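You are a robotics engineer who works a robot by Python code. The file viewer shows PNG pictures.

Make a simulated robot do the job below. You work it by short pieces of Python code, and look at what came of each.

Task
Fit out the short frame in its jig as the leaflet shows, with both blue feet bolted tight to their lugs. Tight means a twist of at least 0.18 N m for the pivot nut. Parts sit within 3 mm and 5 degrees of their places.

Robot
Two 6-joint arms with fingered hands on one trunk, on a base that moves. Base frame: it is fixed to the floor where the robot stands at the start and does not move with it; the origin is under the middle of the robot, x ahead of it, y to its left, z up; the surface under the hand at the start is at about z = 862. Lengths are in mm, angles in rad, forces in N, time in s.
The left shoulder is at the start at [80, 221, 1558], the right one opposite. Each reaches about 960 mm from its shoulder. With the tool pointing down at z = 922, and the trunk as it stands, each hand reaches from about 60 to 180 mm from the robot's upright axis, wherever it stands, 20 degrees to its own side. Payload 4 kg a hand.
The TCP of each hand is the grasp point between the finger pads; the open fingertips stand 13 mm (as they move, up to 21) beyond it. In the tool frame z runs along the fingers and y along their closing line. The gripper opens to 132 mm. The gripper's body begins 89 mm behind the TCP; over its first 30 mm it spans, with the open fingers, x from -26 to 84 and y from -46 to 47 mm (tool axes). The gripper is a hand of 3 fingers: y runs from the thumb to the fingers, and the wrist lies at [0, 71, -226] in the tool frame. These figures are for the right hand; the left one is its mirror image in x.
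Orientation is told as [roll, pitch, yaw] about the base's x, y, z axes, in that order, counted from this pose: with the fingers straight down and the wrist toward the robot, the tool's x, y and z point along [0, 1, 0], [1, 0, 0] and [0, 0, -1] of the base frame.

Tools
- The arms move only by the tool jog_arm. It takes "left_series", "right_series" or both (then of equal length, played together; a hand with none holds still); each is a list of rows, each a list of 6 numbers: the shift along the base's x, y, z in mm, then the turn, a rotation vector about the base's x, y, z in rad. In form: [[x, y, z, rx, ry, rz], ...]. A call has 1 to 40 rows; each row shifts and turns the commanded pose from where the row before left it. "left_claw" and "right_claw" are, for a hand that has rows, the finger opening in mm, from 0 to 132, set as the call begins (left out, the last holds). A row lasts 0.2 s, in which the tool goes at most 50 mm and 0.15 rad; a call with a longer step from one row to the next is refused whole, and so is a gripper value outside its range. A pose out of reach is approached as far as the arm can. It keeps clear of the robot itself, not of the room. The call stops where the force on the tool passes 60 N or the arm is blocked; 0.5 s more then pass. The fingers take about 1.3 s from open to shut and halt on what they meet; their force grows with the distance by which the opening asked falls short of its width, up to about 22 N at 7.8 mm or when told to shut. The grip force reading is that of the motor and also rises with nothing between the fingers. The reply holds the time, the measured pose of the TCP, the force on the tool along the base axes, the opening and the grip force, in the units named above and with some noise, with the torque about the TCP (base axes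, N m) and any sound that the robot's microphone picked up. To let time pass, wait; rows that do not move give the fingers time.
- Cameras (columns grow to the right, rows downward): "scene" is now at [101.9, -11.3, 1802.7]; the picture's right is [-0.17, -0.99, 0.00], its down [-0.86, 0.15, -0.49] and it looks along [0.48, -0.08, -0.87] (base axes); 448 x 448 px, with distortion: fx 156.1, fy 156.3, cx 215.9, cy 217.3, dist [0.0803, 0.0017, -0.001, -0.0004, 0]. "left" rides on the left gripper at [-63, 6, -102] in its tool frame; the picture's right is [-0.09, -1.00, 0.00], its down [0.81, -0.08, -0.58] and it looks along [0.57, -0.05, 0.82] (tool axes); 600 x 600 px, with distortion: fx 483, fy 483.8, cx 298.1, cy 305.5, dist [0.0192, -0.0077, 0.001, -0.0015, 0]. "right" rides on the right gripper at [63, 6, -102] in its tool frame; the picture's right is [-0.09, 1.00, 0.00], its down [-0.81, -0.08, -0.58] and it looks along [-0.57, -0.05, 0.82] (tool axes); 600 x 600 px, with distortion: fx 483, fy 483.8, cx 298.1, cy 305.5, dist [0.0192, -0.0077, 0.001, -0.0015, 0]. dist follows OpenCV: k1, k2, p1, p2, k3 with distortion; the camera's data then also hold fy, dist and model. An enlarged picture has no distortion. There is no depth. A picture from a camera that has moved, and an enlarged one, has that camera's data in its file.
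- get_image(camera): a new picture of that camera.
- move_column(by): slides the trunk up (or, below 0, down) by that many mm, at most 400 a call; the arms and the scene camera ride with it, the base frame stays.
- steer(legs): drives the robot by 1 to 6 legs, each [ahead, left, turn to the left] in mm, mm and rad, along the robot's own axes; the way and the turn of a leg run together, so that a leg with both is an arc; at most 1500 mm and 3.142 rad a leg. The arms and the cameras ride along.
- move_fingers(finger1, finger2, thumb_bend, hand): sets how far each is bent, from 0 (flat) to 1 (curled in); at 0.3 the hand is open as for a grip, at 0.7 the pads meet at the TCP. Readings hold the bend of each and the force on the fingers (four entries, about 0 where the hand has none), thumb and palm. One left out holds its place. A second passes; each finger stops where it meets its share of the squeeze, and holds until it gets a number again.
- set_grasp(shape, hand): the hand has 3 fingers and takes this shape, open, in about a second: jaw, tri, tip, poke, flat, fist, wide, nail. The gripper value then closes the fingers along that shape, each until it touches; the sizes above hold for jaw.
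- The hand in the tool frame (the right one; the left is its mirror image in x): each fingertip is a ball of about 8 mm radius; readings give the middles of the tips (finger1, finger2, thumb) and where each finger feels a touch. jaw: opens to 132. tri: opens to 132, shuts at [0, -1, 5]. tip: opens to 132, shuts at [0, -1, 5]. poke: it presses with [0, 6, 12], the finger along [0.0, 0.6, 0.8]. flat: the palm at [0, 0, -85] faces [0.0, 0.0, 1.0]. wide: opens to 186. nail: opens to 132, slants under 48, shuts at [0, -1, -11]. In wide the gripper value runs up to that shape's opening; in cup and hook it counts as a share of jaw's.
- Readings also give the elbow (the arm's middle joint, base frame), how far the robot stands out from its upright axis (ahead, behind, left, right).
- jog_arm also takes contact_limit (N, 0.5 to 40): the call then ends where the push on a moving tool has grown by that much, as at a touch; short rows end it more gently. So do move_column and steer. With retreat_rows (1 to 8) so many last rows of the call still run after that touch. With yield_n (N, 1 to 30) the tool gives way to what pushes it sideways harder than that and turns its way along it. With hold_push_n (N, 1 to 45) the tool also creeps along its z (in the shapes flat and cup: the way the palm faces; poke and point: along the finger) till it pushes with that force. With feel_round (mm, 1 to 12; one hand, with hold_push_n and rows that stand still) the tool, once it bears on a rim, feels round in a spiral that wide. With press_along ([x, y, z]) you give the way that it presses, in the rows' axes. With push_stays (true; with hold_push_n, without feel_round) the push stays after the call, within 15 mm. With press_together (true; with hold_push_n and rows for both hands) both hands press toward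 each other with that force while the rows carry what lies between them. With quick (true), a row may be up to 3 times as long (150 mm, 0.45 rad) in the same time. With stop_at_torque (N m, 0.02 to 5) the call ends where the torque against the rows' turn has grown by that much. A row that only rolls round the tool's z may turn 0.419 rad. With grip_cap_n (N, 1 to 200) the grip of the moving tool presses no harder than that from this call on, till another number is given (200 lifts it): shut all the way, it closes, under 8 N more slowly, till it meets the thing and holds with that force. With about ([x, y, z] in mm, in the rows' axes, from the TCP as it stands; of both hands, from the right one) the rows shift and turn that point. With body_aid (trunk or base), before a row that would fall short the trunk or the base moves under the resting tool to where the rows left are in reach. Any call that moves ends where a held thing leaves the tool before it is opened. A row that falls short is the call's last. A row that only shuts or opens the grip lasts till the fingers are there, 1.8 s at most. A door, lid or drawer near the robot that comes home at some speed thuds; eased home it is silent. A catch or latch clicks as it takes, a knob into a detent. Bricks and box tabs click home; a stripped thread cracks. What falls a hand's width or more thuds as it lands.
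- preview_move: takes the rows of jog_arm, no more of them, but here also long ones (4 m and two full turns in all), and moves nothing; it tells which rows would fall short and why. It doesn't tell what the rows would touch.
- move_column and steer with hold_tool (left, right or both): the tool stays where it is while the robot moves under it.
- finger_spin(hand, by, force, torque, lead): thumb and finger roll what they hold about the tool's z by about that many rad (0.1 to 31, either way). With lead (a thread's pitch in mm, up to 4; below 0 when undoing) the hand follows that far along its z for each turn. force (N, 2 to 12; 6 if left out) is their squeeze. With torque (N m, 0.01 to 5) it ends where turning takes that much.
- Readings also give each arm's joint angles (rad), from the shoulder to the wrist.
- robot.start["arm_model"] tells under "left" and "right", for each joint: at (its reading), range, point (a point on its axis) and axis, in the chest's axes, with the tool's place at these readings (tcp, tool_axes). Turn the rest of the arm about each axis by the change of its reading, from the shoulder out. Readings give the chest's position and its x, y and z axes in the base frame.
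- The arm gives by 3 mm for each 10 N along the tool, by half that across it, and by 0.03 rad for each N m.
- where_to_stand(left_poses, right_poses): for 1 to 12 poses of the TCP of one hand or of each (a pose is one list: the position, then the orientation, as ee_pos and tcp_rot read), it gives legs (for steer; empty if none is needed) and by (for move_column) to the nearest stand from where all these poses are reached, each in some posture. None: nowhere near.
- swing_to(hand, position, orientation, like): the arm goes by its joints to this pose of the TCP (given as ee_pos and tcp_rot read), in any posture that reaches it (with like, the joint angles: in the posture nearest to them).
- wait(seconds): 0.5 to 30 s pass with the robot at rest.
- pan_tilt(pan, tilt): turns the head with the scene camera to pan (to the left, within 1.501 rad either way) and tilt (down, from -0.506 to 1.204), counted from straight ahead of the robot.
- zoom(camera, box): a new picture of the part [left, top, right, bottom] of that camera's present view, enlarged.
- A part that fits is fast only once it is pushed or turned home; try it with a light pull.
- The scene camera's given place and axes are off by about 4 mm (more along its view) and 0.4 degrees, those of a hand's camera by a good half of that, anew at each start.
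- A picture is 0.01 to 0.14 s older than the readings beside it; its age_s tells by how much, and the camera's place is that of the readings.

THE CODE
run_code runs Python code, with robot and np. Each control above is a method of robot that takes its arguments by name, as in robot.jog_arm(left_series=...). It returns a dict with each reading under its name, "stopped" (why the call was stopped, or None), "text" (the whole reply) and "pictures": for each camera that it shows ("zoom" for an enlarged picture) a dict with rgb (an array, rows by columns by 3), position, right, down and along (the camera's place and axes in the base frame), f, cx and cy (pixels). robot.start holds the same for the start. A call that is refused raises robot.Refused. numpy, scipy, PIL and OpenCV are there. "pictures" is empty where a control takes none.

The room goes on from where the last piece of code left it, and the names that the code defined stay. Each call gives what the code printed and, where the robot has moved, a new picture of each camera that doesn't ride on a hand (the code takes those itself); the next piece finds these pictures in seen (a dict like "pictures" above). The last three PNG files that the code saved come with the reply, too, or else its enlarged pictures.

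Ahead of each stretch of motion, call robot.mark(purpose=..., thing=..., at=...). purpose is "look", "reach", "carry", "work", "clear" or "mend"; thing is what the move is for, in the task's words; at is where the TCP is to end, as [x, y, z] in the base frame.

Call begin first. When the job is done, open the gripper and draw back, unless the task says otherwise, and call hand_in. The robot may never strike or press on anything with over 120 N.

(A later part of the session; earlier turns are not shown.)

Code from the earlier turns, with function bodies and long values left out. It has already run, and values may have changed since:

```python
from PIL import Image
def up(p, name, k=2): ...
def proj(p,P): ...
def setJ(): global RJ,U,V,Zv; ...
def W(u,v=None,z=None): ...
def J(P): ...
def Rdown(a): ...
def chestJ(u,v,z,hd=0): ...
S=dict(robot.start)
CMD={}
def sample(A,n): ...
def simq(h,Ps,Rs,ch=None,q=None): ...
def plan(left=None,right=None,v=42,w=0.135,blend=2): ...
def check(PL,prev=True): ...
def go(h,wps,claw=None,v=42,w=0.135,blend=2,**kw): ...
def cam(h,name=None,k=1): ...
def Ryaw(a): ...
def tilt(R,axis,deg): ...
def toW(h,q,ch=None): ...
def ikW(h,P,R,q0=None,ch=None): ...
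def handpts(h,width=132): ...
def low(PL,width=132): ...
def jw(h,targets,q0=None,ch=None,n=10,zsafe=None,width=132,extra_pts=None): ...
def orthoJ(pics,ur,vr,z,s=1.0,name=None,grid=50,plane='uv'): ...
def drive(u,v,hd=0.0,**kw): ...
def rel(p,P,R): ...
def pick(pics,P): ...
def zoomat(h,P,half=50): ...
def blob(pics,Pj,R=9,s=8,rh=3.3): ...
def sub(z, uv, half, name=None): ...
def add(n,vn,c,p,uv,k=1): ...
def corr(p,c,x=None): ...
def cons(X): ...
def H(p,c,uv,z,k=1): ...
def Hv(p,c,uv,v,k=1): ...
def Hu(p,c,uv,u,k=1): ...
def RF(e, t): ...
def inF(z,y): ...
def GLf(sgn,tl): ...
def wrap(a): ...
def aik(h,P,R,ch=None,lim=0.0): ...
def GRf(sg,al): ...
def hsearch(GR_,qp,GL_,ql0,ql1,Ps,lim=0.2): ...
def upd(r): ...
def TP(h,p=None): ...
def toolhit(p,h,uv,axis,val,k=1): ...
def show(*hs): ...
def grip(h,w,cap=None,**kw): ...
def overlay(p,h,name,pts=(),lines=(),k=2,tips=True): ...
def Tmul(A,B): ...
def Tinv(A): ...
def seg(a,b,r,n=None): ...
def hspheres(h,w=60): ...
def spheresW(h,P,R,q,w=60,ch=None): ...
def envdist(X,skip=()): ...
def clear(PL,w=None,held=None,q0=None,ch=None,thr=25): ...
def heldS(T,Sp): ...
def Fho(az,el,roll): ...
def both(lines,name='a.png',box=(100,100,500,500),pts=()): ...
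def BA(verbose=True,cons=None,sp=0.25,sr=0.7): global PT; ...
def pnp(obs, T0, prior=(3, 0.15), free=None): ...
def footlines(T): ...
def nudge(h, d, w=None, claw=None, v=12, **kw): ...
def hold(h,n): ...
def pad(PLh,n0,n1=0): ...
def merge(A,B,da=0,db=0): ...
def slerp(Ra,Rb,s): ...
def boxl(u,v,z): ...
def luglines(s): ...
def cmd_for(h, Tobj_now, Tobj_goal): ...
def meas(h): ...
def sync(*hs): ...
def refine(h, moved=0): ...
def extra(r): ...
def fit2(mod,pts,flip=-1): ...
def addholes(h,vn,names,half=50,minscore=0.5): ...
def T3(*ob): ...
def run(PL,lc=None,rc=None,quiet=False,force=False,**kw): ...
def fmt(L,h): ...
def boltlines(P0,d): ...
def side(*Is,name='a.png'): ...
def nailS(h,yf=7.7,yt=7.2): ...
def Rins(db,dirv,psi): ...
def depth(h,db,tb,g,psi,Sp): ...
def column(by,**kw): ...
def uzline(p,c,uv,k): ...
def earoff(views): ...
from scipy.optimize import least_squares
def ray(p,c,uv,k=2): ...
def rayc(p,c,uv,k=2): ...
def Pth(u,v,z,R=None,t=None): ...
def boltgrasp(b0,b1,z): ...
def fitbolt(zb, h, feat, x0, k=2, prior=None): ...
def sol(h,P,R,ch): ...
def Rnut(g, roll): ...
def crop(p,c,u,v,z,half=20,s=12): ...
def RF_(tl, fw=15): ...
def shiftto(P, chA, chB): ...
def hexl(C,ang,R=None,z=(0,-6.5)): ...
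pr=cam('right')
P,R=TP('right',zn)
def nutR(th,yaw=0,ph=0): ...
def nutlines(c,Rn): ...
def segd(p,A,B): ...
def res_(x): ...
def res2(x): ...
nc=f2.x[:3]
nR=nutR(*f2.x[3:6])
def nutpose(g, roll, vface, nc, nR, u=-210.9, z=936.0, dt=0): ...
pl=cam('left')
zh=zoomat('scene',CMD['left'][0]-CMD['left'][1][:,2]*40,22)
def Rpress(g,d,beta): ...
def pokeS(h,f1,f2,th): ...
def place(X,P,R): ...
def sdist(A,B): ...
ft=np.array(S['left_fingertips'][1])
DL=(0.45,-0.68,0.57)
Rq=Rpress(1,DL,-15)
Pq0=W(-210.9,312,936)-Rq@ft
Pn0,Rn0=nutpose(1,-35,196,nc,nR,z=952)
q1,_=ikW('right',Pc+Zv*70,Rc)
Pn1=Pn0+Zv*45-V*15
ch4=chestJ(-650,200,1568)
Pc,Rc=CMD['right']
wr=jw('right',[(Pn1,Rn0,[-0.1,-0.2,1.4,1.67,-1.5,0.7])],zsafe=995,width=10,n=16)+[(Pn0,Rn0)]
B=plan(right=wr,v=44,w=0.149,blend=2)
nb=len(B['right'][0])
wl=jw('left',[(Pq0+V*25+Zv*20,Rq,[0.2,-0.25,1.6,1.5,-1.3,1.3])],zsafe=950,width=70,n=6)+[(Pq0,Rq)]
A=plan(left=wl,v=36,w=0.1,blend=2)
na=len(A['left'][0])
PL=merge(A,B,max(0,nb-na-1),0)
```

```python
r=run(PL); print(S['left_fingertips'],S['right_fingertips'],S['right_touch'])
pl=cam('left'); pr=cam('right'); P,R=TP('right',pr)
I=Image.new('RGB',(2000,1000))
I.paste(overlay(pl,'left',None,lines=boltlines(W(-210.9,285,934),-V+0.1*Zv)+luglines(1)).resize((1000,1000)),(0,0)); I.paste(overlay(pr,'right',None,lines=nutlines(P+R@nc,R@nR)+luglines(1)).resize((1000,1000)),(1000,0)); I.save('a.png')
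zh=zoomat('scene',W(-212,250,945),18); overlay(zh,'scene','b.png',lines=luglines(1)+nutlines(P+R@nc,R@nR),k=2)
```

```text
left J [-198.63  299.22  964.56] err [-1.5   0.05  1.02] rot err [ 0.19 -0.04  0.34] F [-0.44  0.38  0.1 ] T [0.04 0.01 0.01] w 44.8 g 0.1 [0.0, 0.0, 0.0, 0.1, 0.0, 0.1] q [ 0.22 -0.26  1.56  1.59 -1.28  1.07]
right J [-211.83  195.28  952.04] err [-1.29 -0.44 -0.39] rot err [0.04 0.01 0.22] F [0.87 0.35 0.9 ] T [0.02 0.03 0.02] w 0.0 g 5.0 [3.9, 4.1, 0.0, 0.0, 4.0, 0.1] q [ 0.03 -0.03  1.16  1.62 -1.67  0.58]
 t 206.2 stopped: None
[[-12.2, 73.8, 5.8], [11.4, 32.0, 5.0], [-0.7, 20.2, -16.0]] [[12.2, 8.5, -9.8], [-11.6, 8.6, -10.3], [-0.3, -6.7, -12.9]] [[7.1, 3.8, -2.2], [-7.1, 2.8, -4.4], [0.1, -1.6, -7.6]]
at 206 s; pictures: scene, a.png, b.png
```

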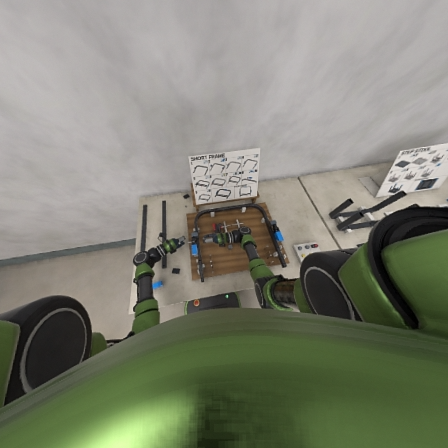

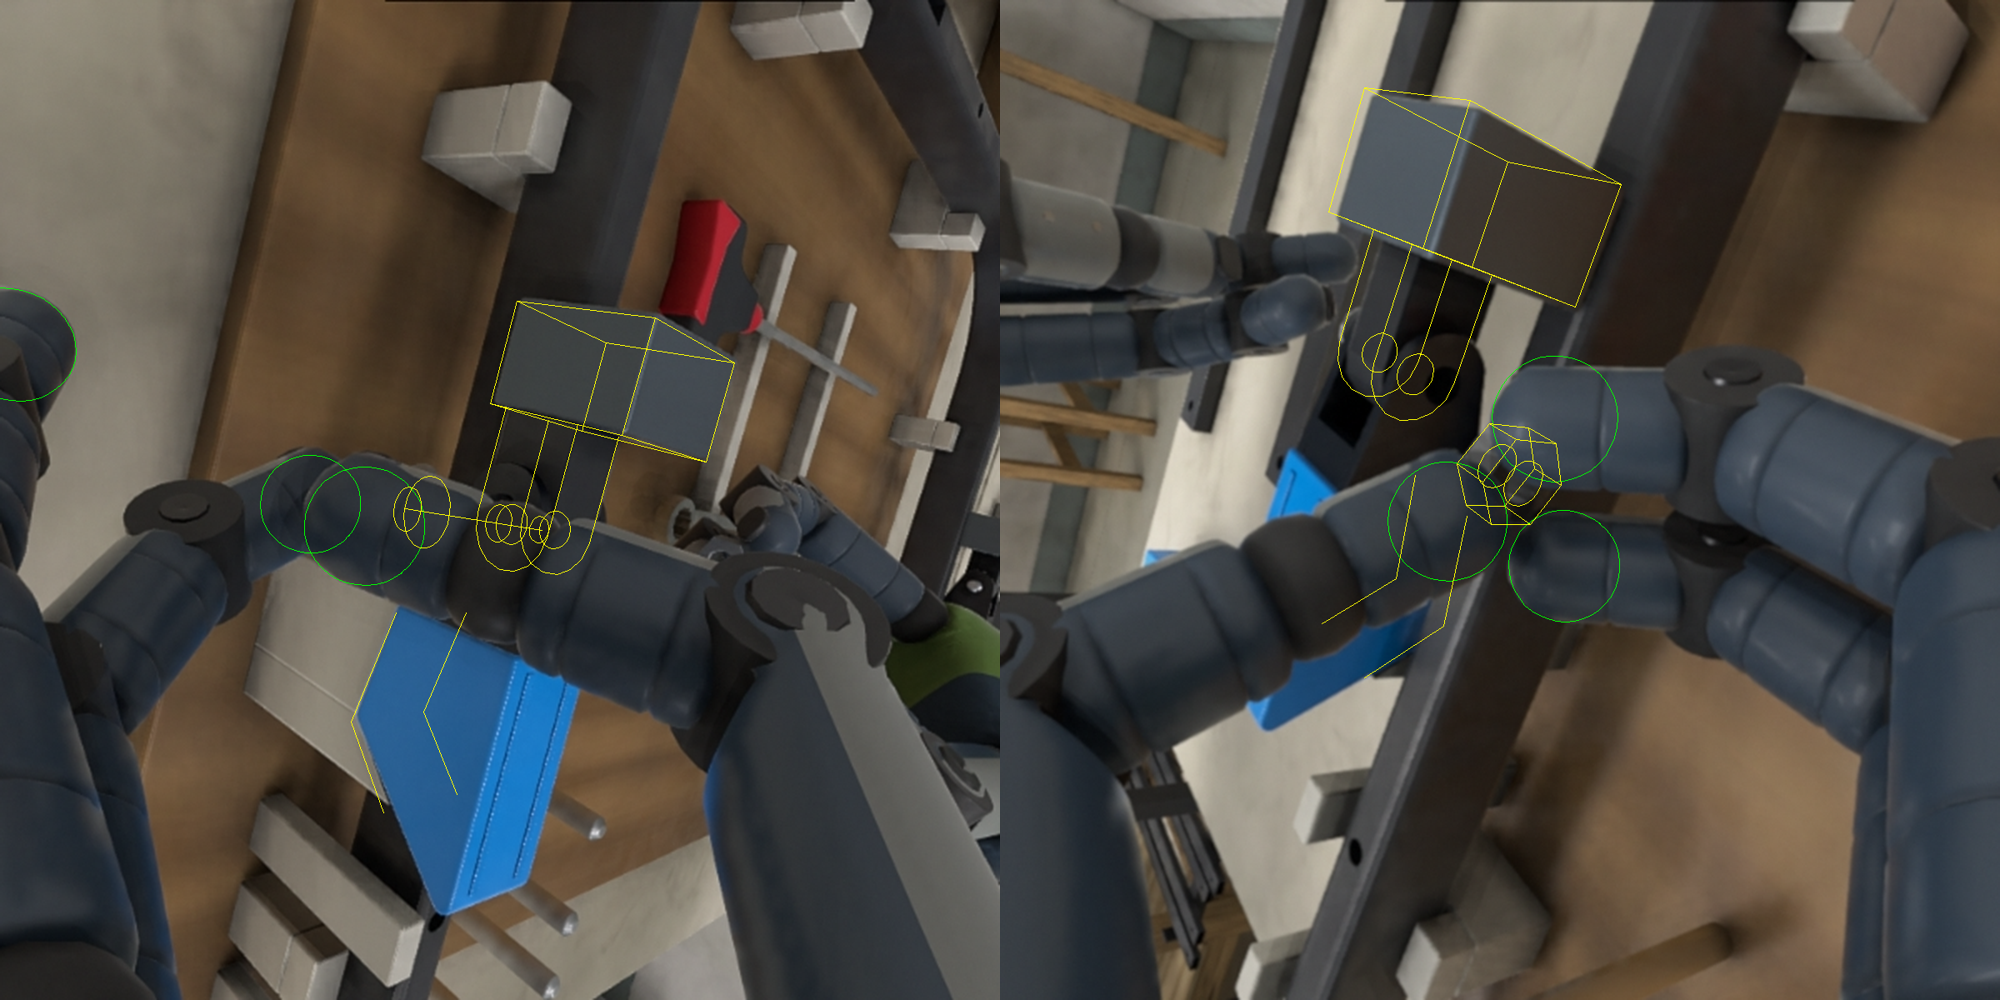

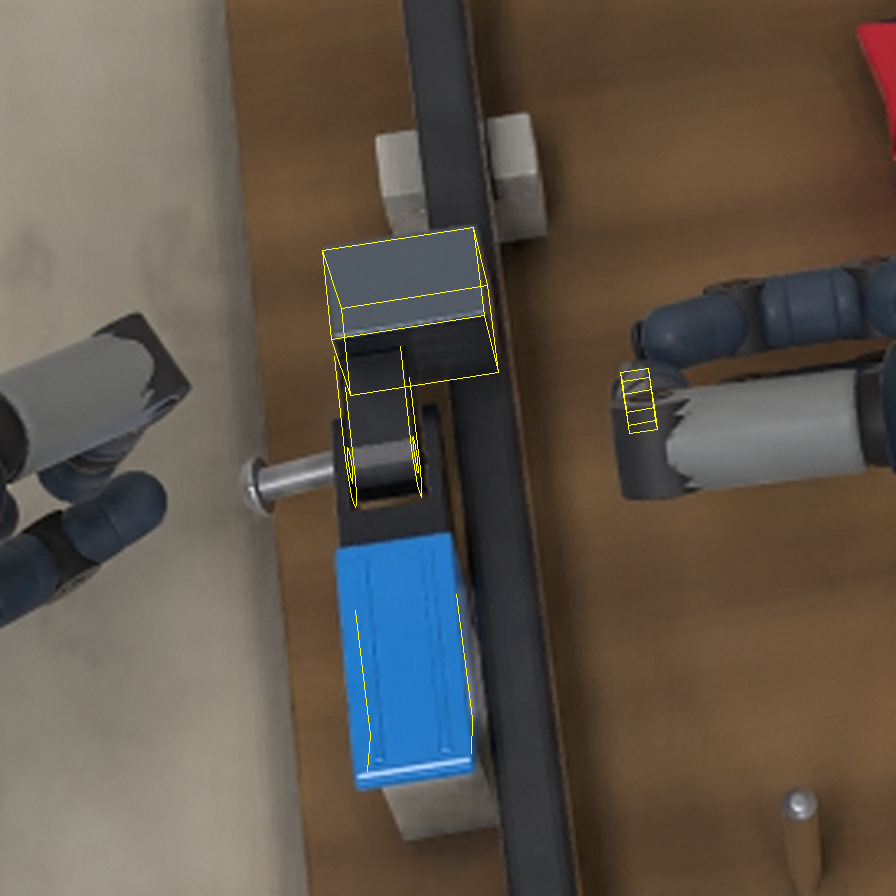

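```python
zn=robot.zoom(camera='right',box=[200,200,400,400])['pictures']['zoom']; P,R=TP('right',zn)
overlay(zn,'right','a.png',lines=nutlines(P+R@nc,R@nR),k=2,tips=False)
zl=zoomat('left',P,50); overlay(zl,'left','b.png',lines=nutlines(P+R@nc,R@nR),k=2,tips=False)
for zz in(931,933,935): print('bolt head top',H(zh,'scene',(241,487),zz,2))
print('finger in head cam',H(zh,'scene',(136,502),937,2),J(TP('left')[0]+TP('left')[1]@np.array(S['left_fingertips'][1])),J(CMD['left'][0]+CMD['left'][1]@ft))
```

```text
bolt head top [-209.71  288.24  931.  ]
bolt head top [-210.48  288.01  933.  ]
bolt head top [-211.25  287.78  935.  ]
finger in head cam [-211.58  312.14  937.  ] [-211.81  313.08  936.04] [-211.91  312.23  936.74]
at 206 s; pictures: a.png, b.png
```

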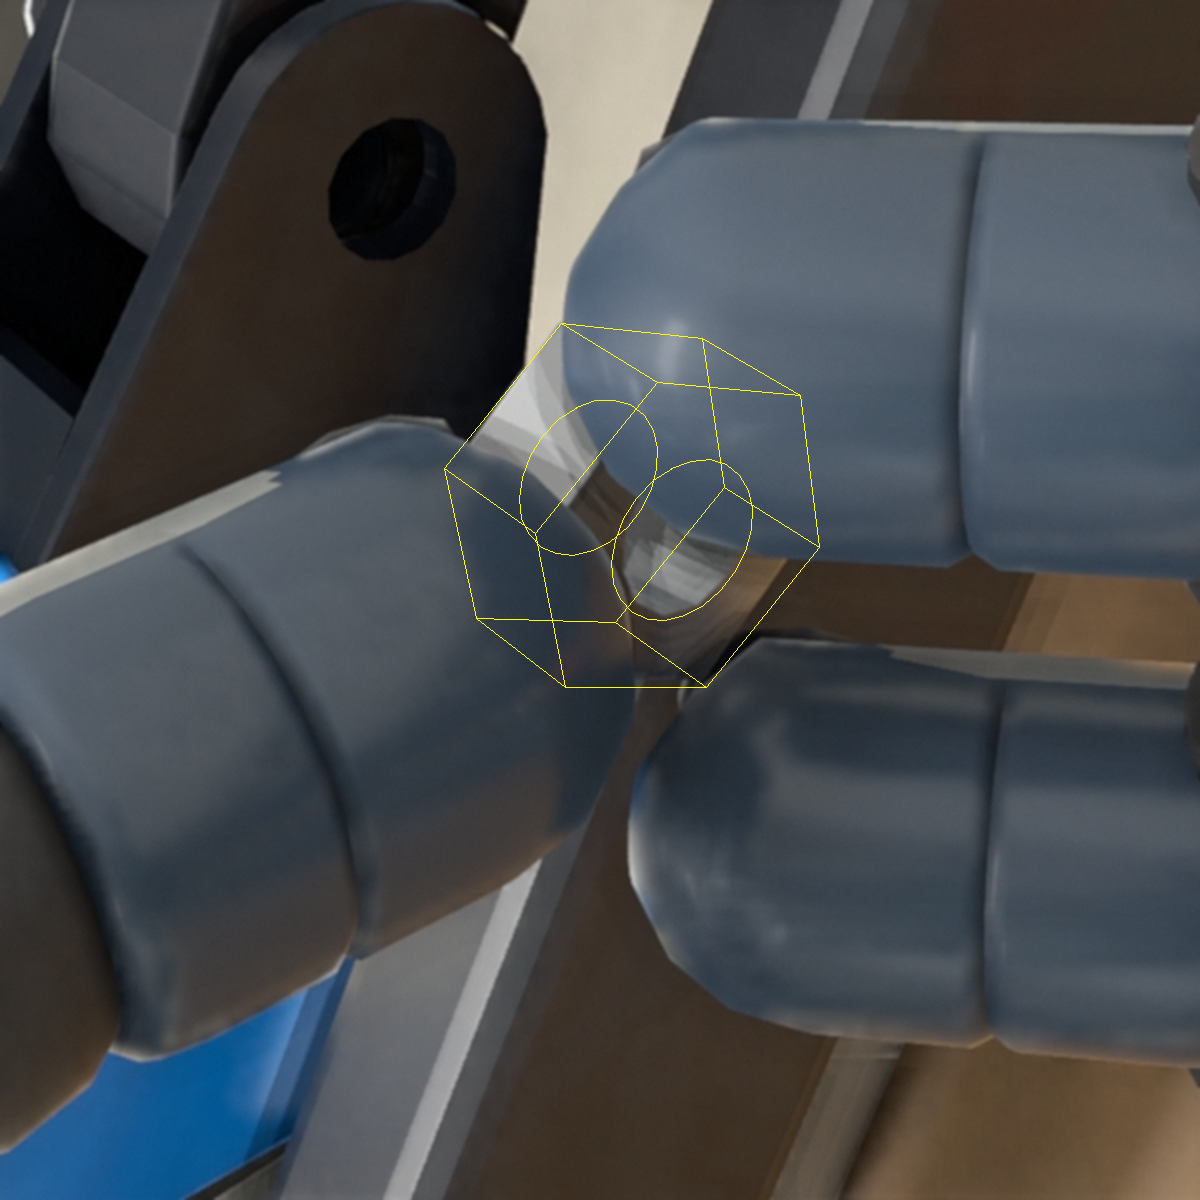

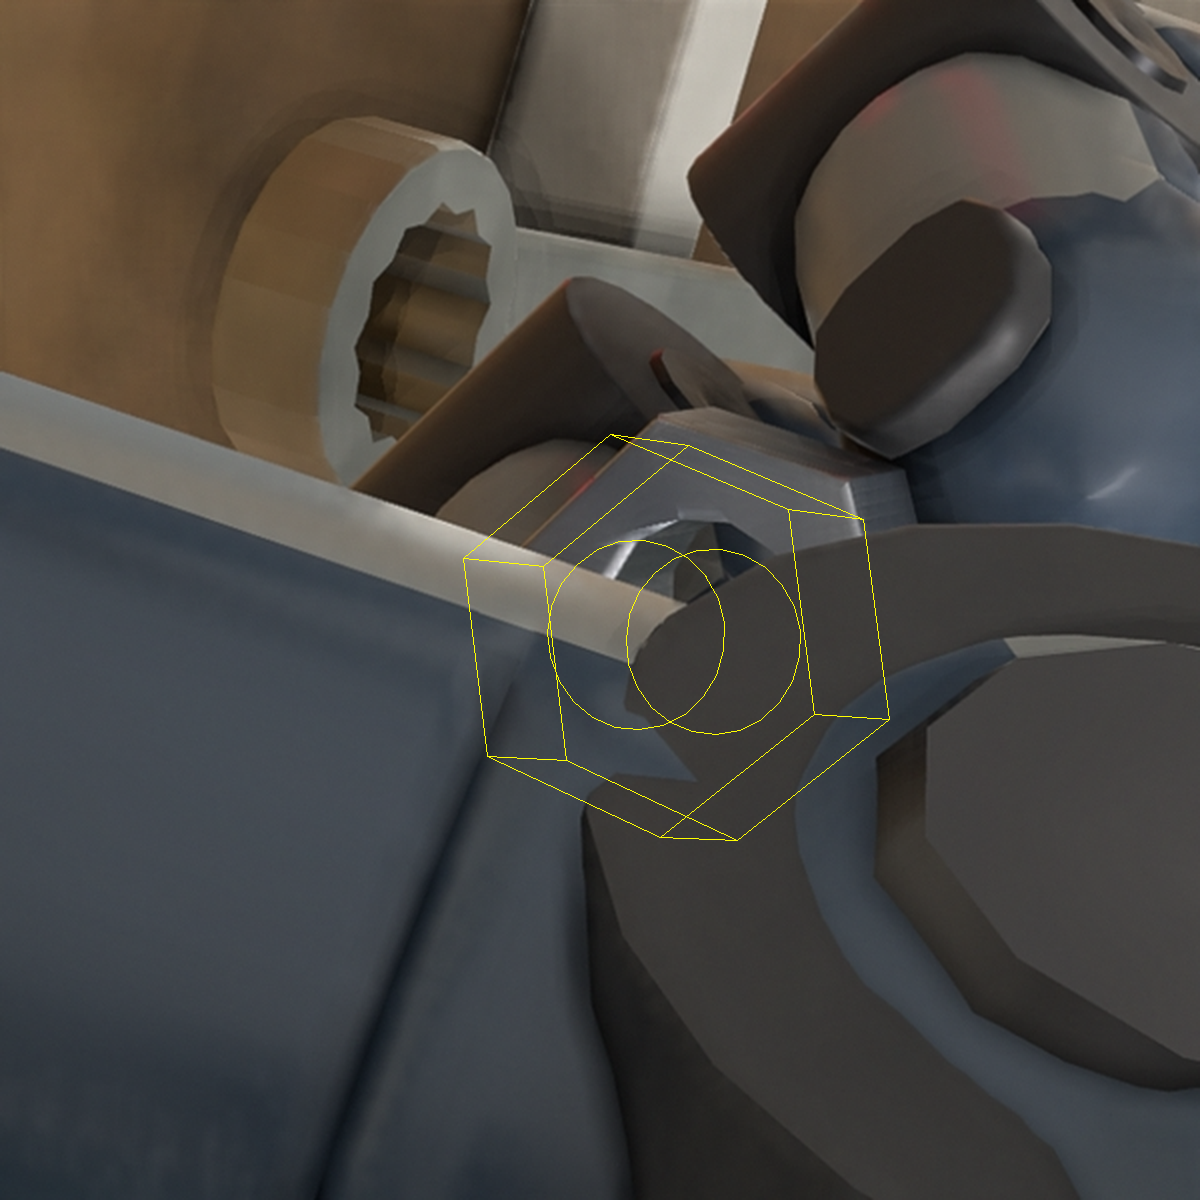

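```python
def Pfin(u,v,z): return W(u,v,z)-Rq@ft
robot.mark(purpose='work',thing='bolt',at=Pfin(-210.9,276,936).tolist())
A=plan(left=[(Pfin(-210.7,300,933),Rq)],v=5,blend=0)
wl=[(Pfin(-210.6,297,933),Rq),(Pfin(-210.7,292,934),Rq),(Pfin(-210.8,284,935.5),Rq),(Pfin(-210.8,275.5,935.8),Rq)]
Pn2,Rn2=nutpose(1,-33,223,nc,nR,z=936.5)
PL=plan(left=wl,right=[(Pn2-V*10,Rn2),(Pn2,Rn2)],v=3.5,blend=0); check(PL)
r=run(PL,contact_limit=5); print(S['left_fingertips'],S['left_touch'],S['right_fingertips'],S['right_touch'])
zn=robot.zoom(camera='right',box=[190,190,390,390])['pictures']['zoom']; P,R=TP('right',zn)
overlay(zn,'right','a.png',lines=nutlines(P+R@nc,R@nR)+boltlines(W(-210.9,265.6,936),-V)[2:],k=2,tips=False)
zh=zoomat('scene',W(-212,250,940),11); overlay(zh,'scene','b.png',lines=nutlines(P+R@nc,R@nR),k=2)
pl=cam('left'); up(pl,'c.png',2)
```

```text
left 11 rows; end q [ 0.07 -0.26  1.54  1.64 -1.15  1.06] min margin 0.74@0 max err 0.000 dq 0.02
right 11 rows; end q [-0.05  0.01  1.05  1.66 -1.59  0.54] min margin 0.35@0 max err 0.000 dq 0.03
every row is in reach
left fingertips at the last pose, as now bent (base frame): [[635.0, 154.0, 909.0], [628.0, 113.0, 934.0], [629.0, 123.0, 960.0]]
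right fingertips at the last pose, as now bent (base frame): [[650.0, 50.0, 943.0], [629.0, 46.0, 932.0], [632.0, 53.0, 949.0]]
left J [-197.64  273.38  961.82] err [-0.32  0.46 -0.09] rot err [-0.05  0.02 -0.04] F [-0.39  0.07 -0.3 ] T [-0.01  0.01  0.02] w 44.8 g 0.0 [0.1, 0.0, 0.0, 0.0, 0.0, 0.1] q [ 0.12 -0.26  1.55  1.62 -1.2   1.06]
right J [-212.24  214.2   938.56] err [-0.35  0.05  0.53] rot err [ 0.02 -0.03 -0.06] F [-0.19 -0.48 -0.7 ] T [-0.02 -0.01 -0.02] w 0.0 g 5.2 [4.1, 4.0, 0.0, 0.0, 4.1, 0.0] q [-0.04 -0.    1.07  1.66 -1.61  0.55]
 t 208.8 stopped: stopped in row 10 (left hand): the force on the tool changed by as much as was asked; the commanded pose now lies on the row's line, as far along as the tool got
   > stopped in row 10 (left hand): the force on the tool changed by as much as was asked; the commanded pose now lies on the row's line, as far along as the tool got
[[-12.2, 73.8, 5.8], [11.9, 31.0, 5.1], [-0.7, 20.2, -16.0]] [[-4.7, 3.3, -9.2], [7.2, 3.1, -5.1], [2.8, -2.1, -8.6]] [[12.2, 8.5, -9.8], [-11.6, 8.6, -10.3], [-0.3, -6.7, -12.9]] [[7.1, 3.4, -3.2], [-6.8, 2.6, -4.6], [0.3, -2.0, -8.5]]
at 209 s; pictures: scene, a.png, b.png, c.png
```

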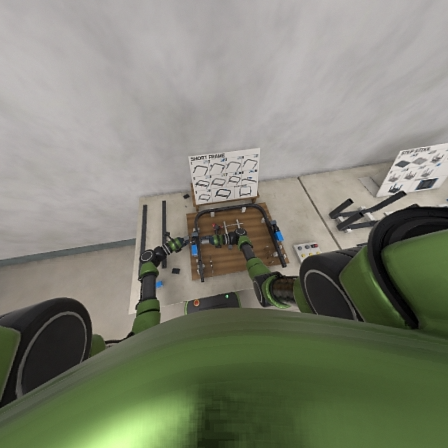

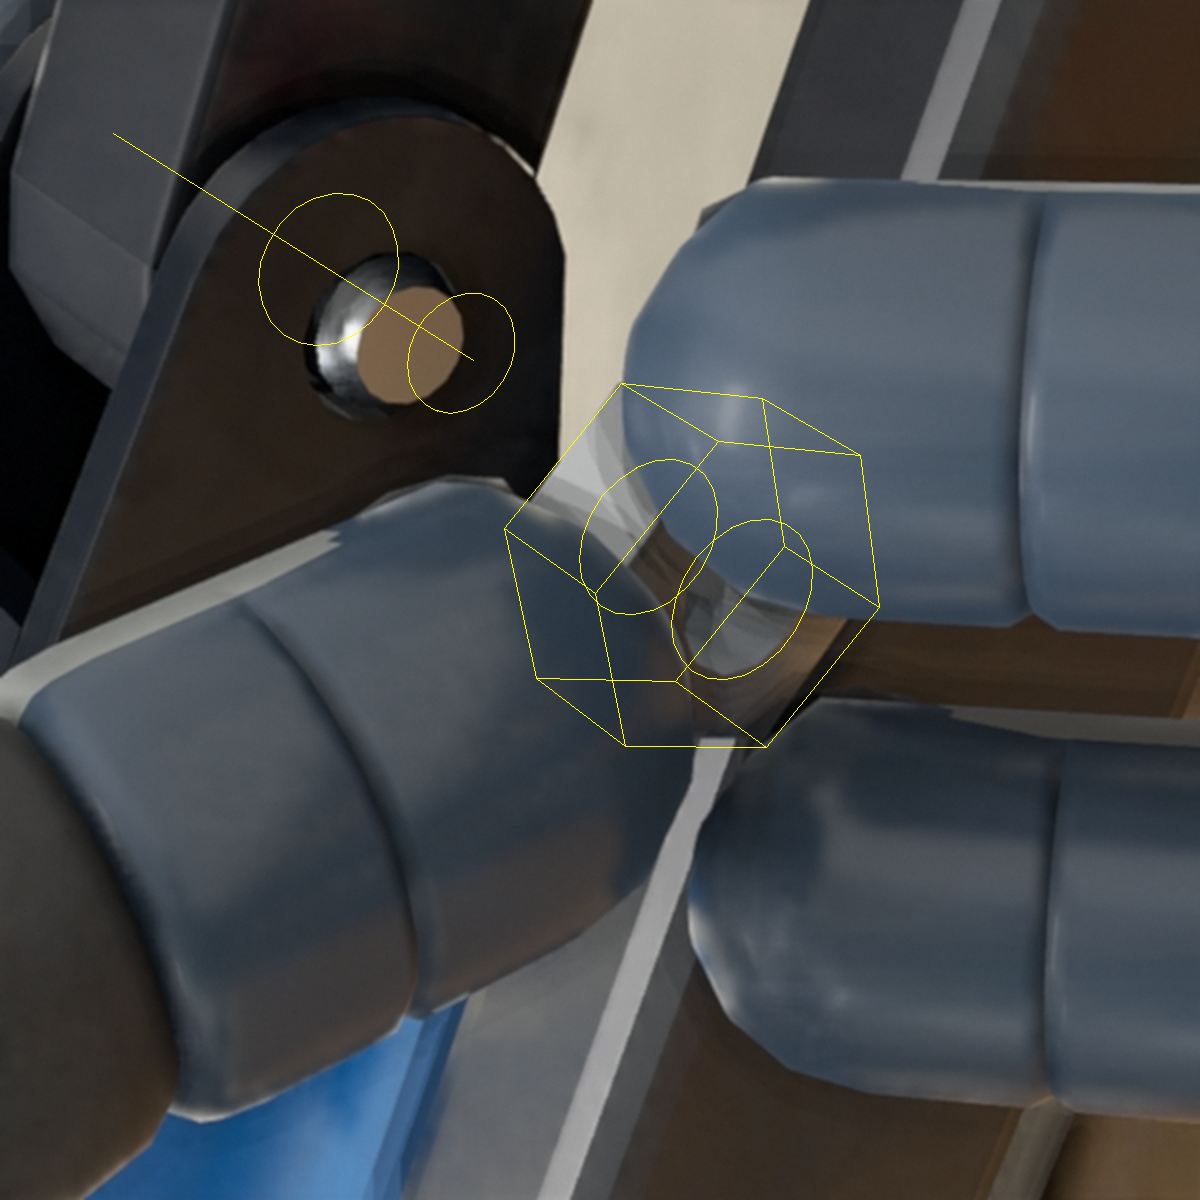

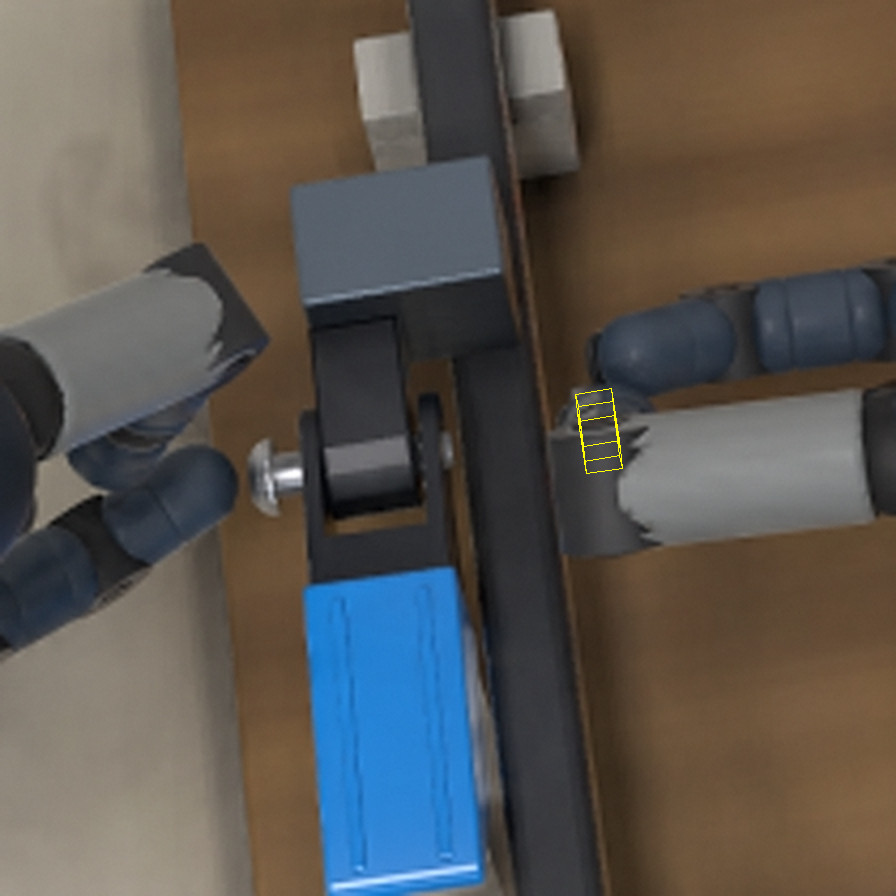

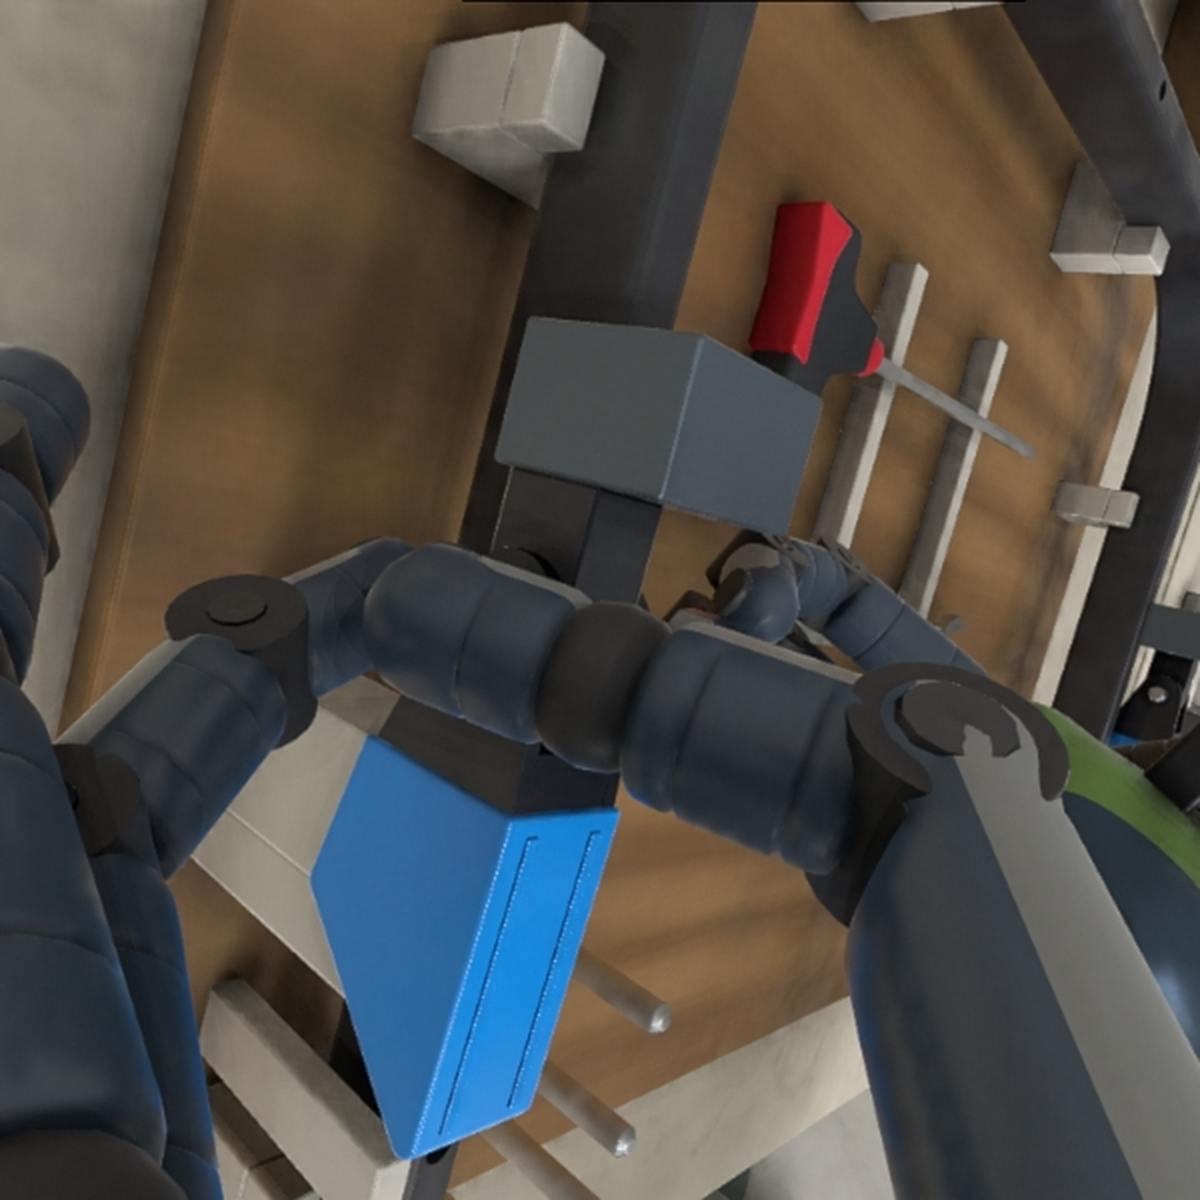

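```python
r=go('left',[(Pfin(-210.8,282,935.8),Rq),(Pfin(-210.8,275.8,935.8),Rq)],v=1.8,blend=0,contact_limit=7); print(S['left_fingertips'],S['left_touch'],S['right_touch'])
zn=robot.zoom(camera='right',box=[190,190,390,390])['pictures']['zoom']; P,R=TP('right',zn)
overlay(zn,'right','a.png',lines=nutlines(P+R@nc,R@nR),k=2,tips=False)
zh=zoomat('scene',W(-212,250,940),11); overlay(zh,'scene','b.png',lines=nutlines(P+R@nc,R@nR),k=2)
```

```text
left J [-197.52  264.06  964.97] err [-0.49  1.09  1.63] rot err [-0.25  0.1  -0.18] F [ 1.43  0.05 -0.1 ] T [-0.02  0.01  0.  ] w 44.8 g 0.0 [0.0, 0.1, 0.1, 0.1, 0.0, 0.0] q [ 0.09 -0.27  1.56  1.63 -1.17  1.07]
 t 210.3 stopped: None
[[-12.2, 73.8, 5.8], [12.6, 32.1, 5.5], [-0.7, 20.2, -16.0]] [[-4.7, 3.3, -9.2], [7.2, 3.1, -5.1], [2.8, -2.1, -8.6]] [[6.6, 2.6, -3.3], [-6.8, 2.8, -3.7], [-0.2, -2.4, -7.2]]
at 210 s; pictures: scene, a.png, b.png
```

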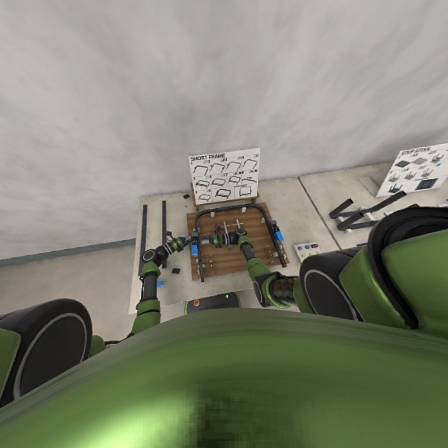

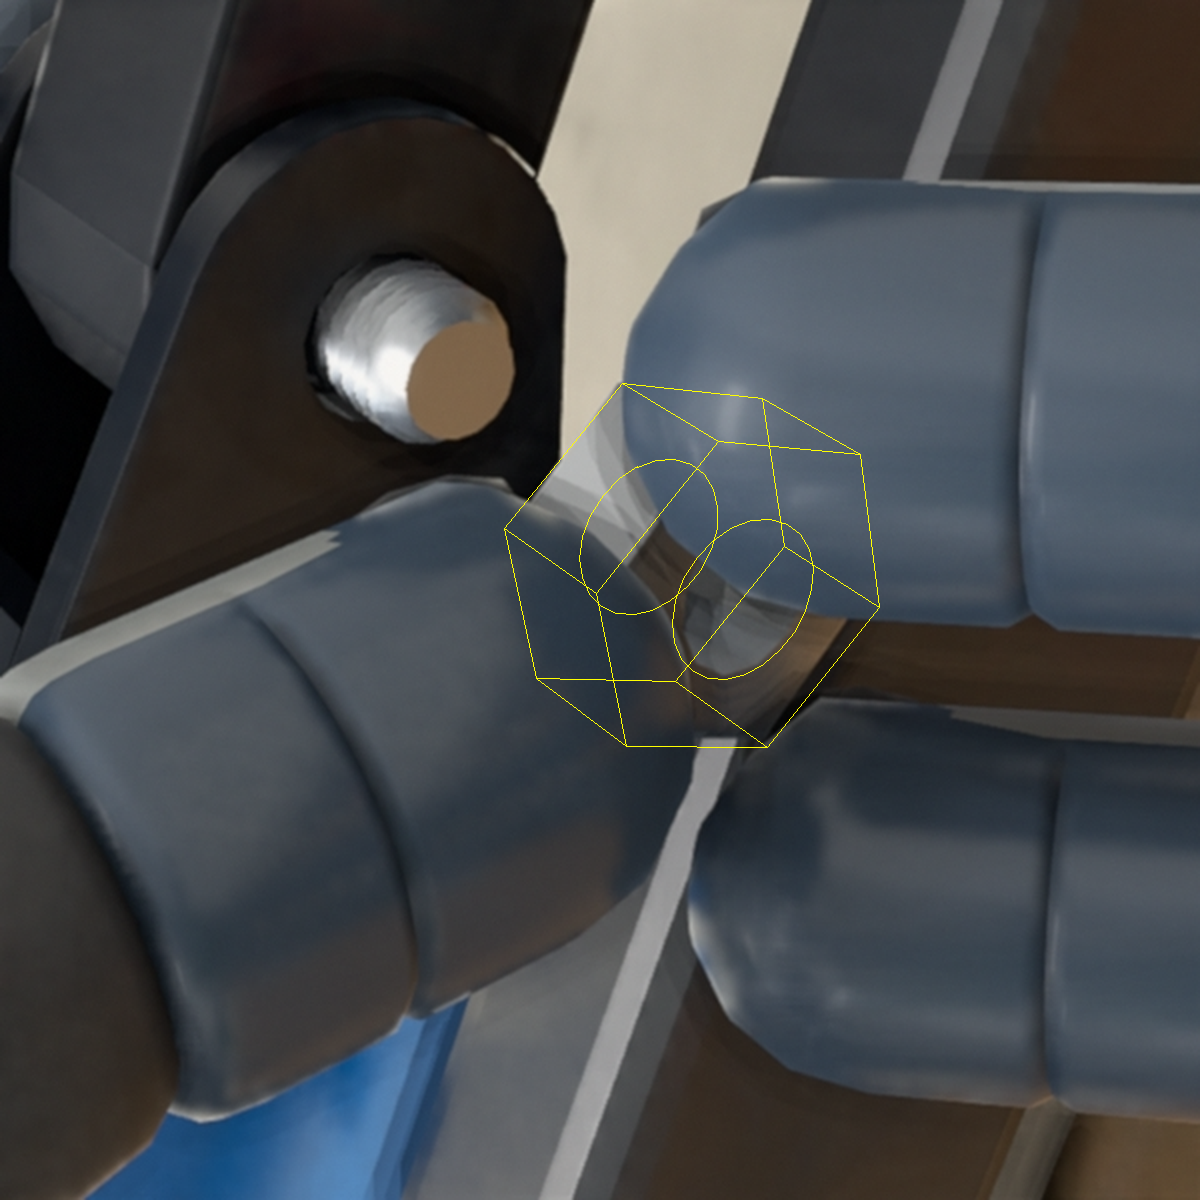

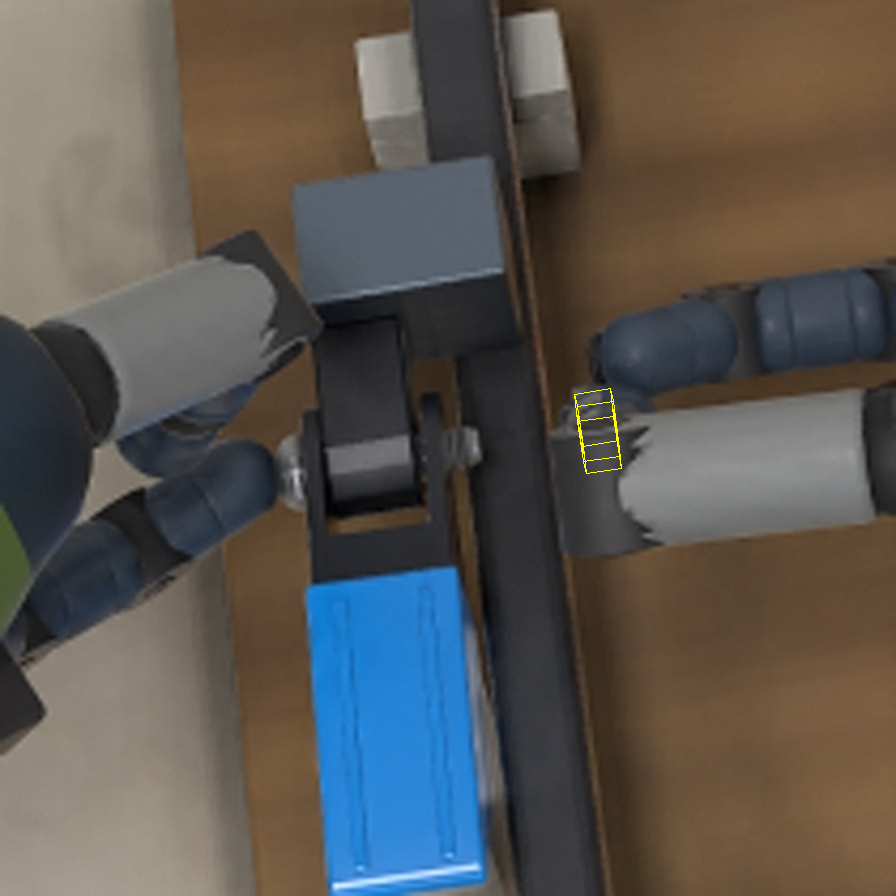

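```python
def fitnut(zn,h,edges,bore,x0,k=2,px=0.15):
    P,R=TP(h,zn); q=corr(zn,h); f=lambda X:(proj(q,np.array(X))+0.5)*k-0.5
    def res(x):
        x=x-50; L=nutlines(P+R@x[:3],R@nutR(*x[3:])); G={'T':f(L[0]),'B':f(L[1])}; out=[]
        for key,i,pts in edges:
            A_,B_=G[key][i],G[key][i+1]; d_=(B_-A_)/np.linalg.norm(B_-A_)
            for p in pts: e=np.array(p)-A_; out.append((d_[0]*e[1]-d_[1]*e[0])/3)
        ct=f(L[-2])
        for p in bore: out.append(min(segd(np.array(p),ct[i],ct[i+1]) for i in range(23))/5)
        return out+[x[0]/px,x[4]/3,x[5]/3]
    f_=least_squares(res,np.array(x0)+50,diff_step=1e-3,x_scale=[1,1,1,5,5,5]); x=f_.x-50; print('nut',x,np.round(f_.fun,1)); return x[:3],nutR(*x[3:])
zz_=robot.zoom(camera='right',box=[255,235,355,335])['pictures']['zoom']; up(zz_,'a.png',2)
print('tip',[Hv(zn,'right',(460,380),vv,2) for vv in(233,234)],'hole',Hv(zn,'right',(383,337),240.4,2))
print('head cam tip',H(zh,'scene',(481,445),936,2),'ear inner',H(zh,'scene',(441,440),946,2),'nut corner',H(zh,'scene',(578,388),941,2),[J(P+R@v_) for v_ in nutlines(nc,nR)[1][:1]])
```

```text
tip [array([-211.96,  233.  ,  936.11]), array([-212.2 ,  234.  ,  935.37])] hole [-212.36  240.4   935.76]
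head cam tip [-210.86  232.83  936.  ] ear inner [-212.58  239.28  946.  ] nut corner [-204.87  213.94  941.  ] [array([-206.41,  214.61,  942.08])]
at 210 s; pictures: a.png
```

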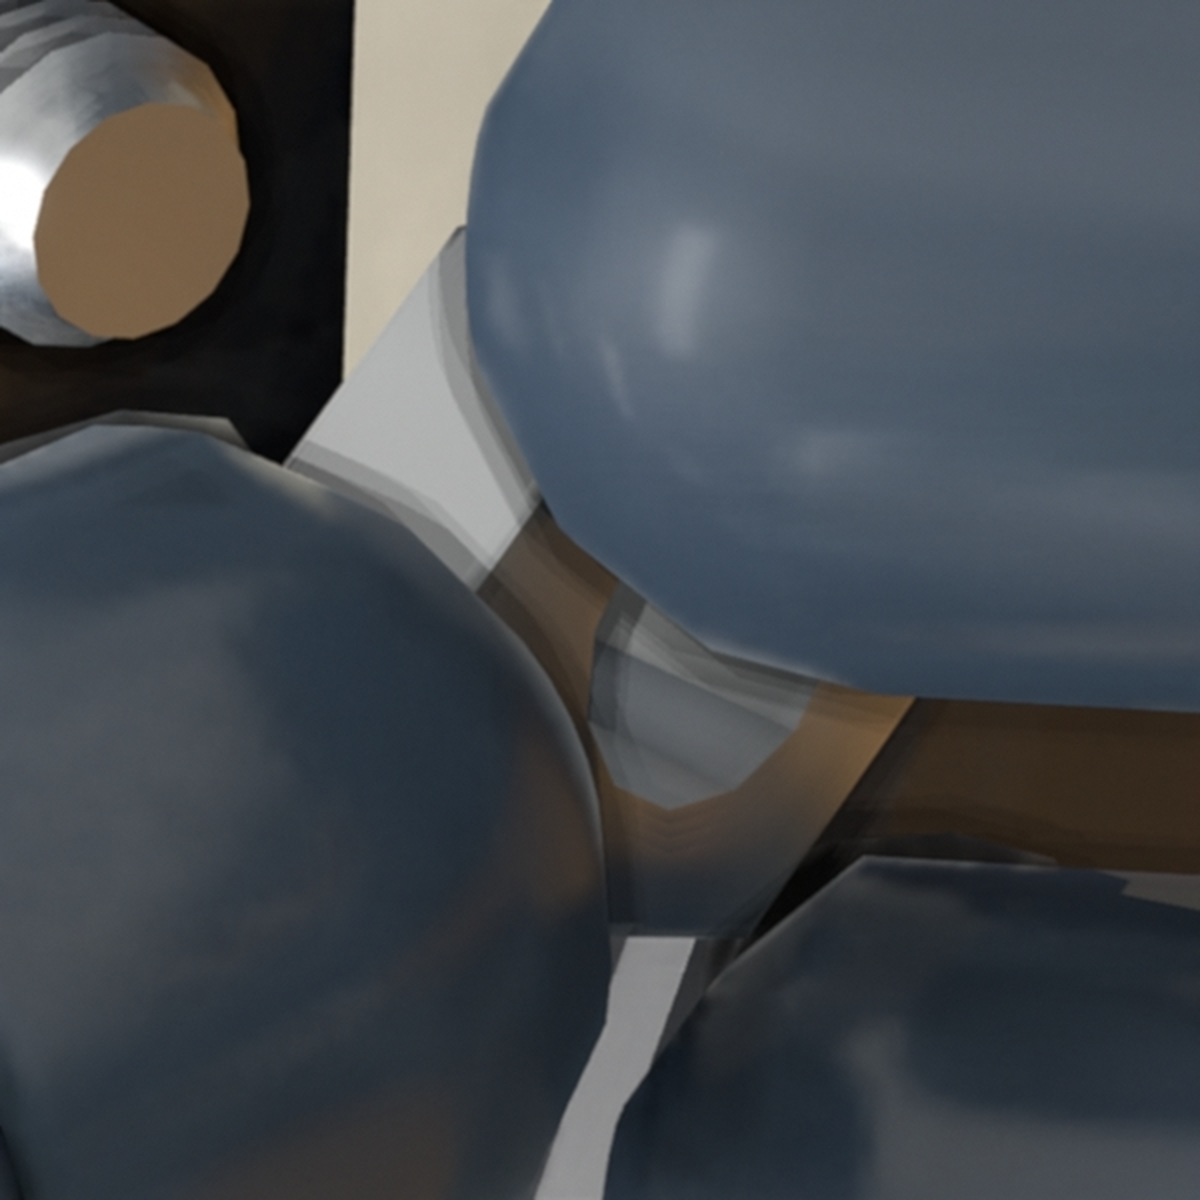

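```python
edges=[('B',5,[(287,462),(455,231)]),('T',5,[(478,590),(541,503)]),('T',2,[(915,698),(765,915)]),('T',3,[(615,936),(745,938)])]
nc,nR=fitnut(zz_,'right',edges,[(592,720),(615,785),(670,808),(735,788),(800,730),(598,640)],[0,1.8,-3,37,-3,0])
P,R=TP('right',zz_); overlay(zz_,'right','a.png',lines=nutlines(P+R@nc,R@nR),k=2,tips=False)
face=P+R@(nc+nR[:,2]*3.25); print('face',J(face),'axis',(R@nR[:,2])@RJ,'tip',Hv(zz_,'right',(142,221),233.3,2))
```

```text
nut [-0.28  1.78 -2.14 41.16 -1.31  0.29] [ 3.5  1.8 -1.3 -1.9  3.   0.5  1.1 -0.1  0.5  0.8  1.3  1.3  1.8  0.3 -1.9 -0.4  0.1]
face [-212.52  214.84  938.41] axis [-0.03  0.99  0.11] tip [-212.06  233.3   935.85]
at 210 s; pictures: a.png
```

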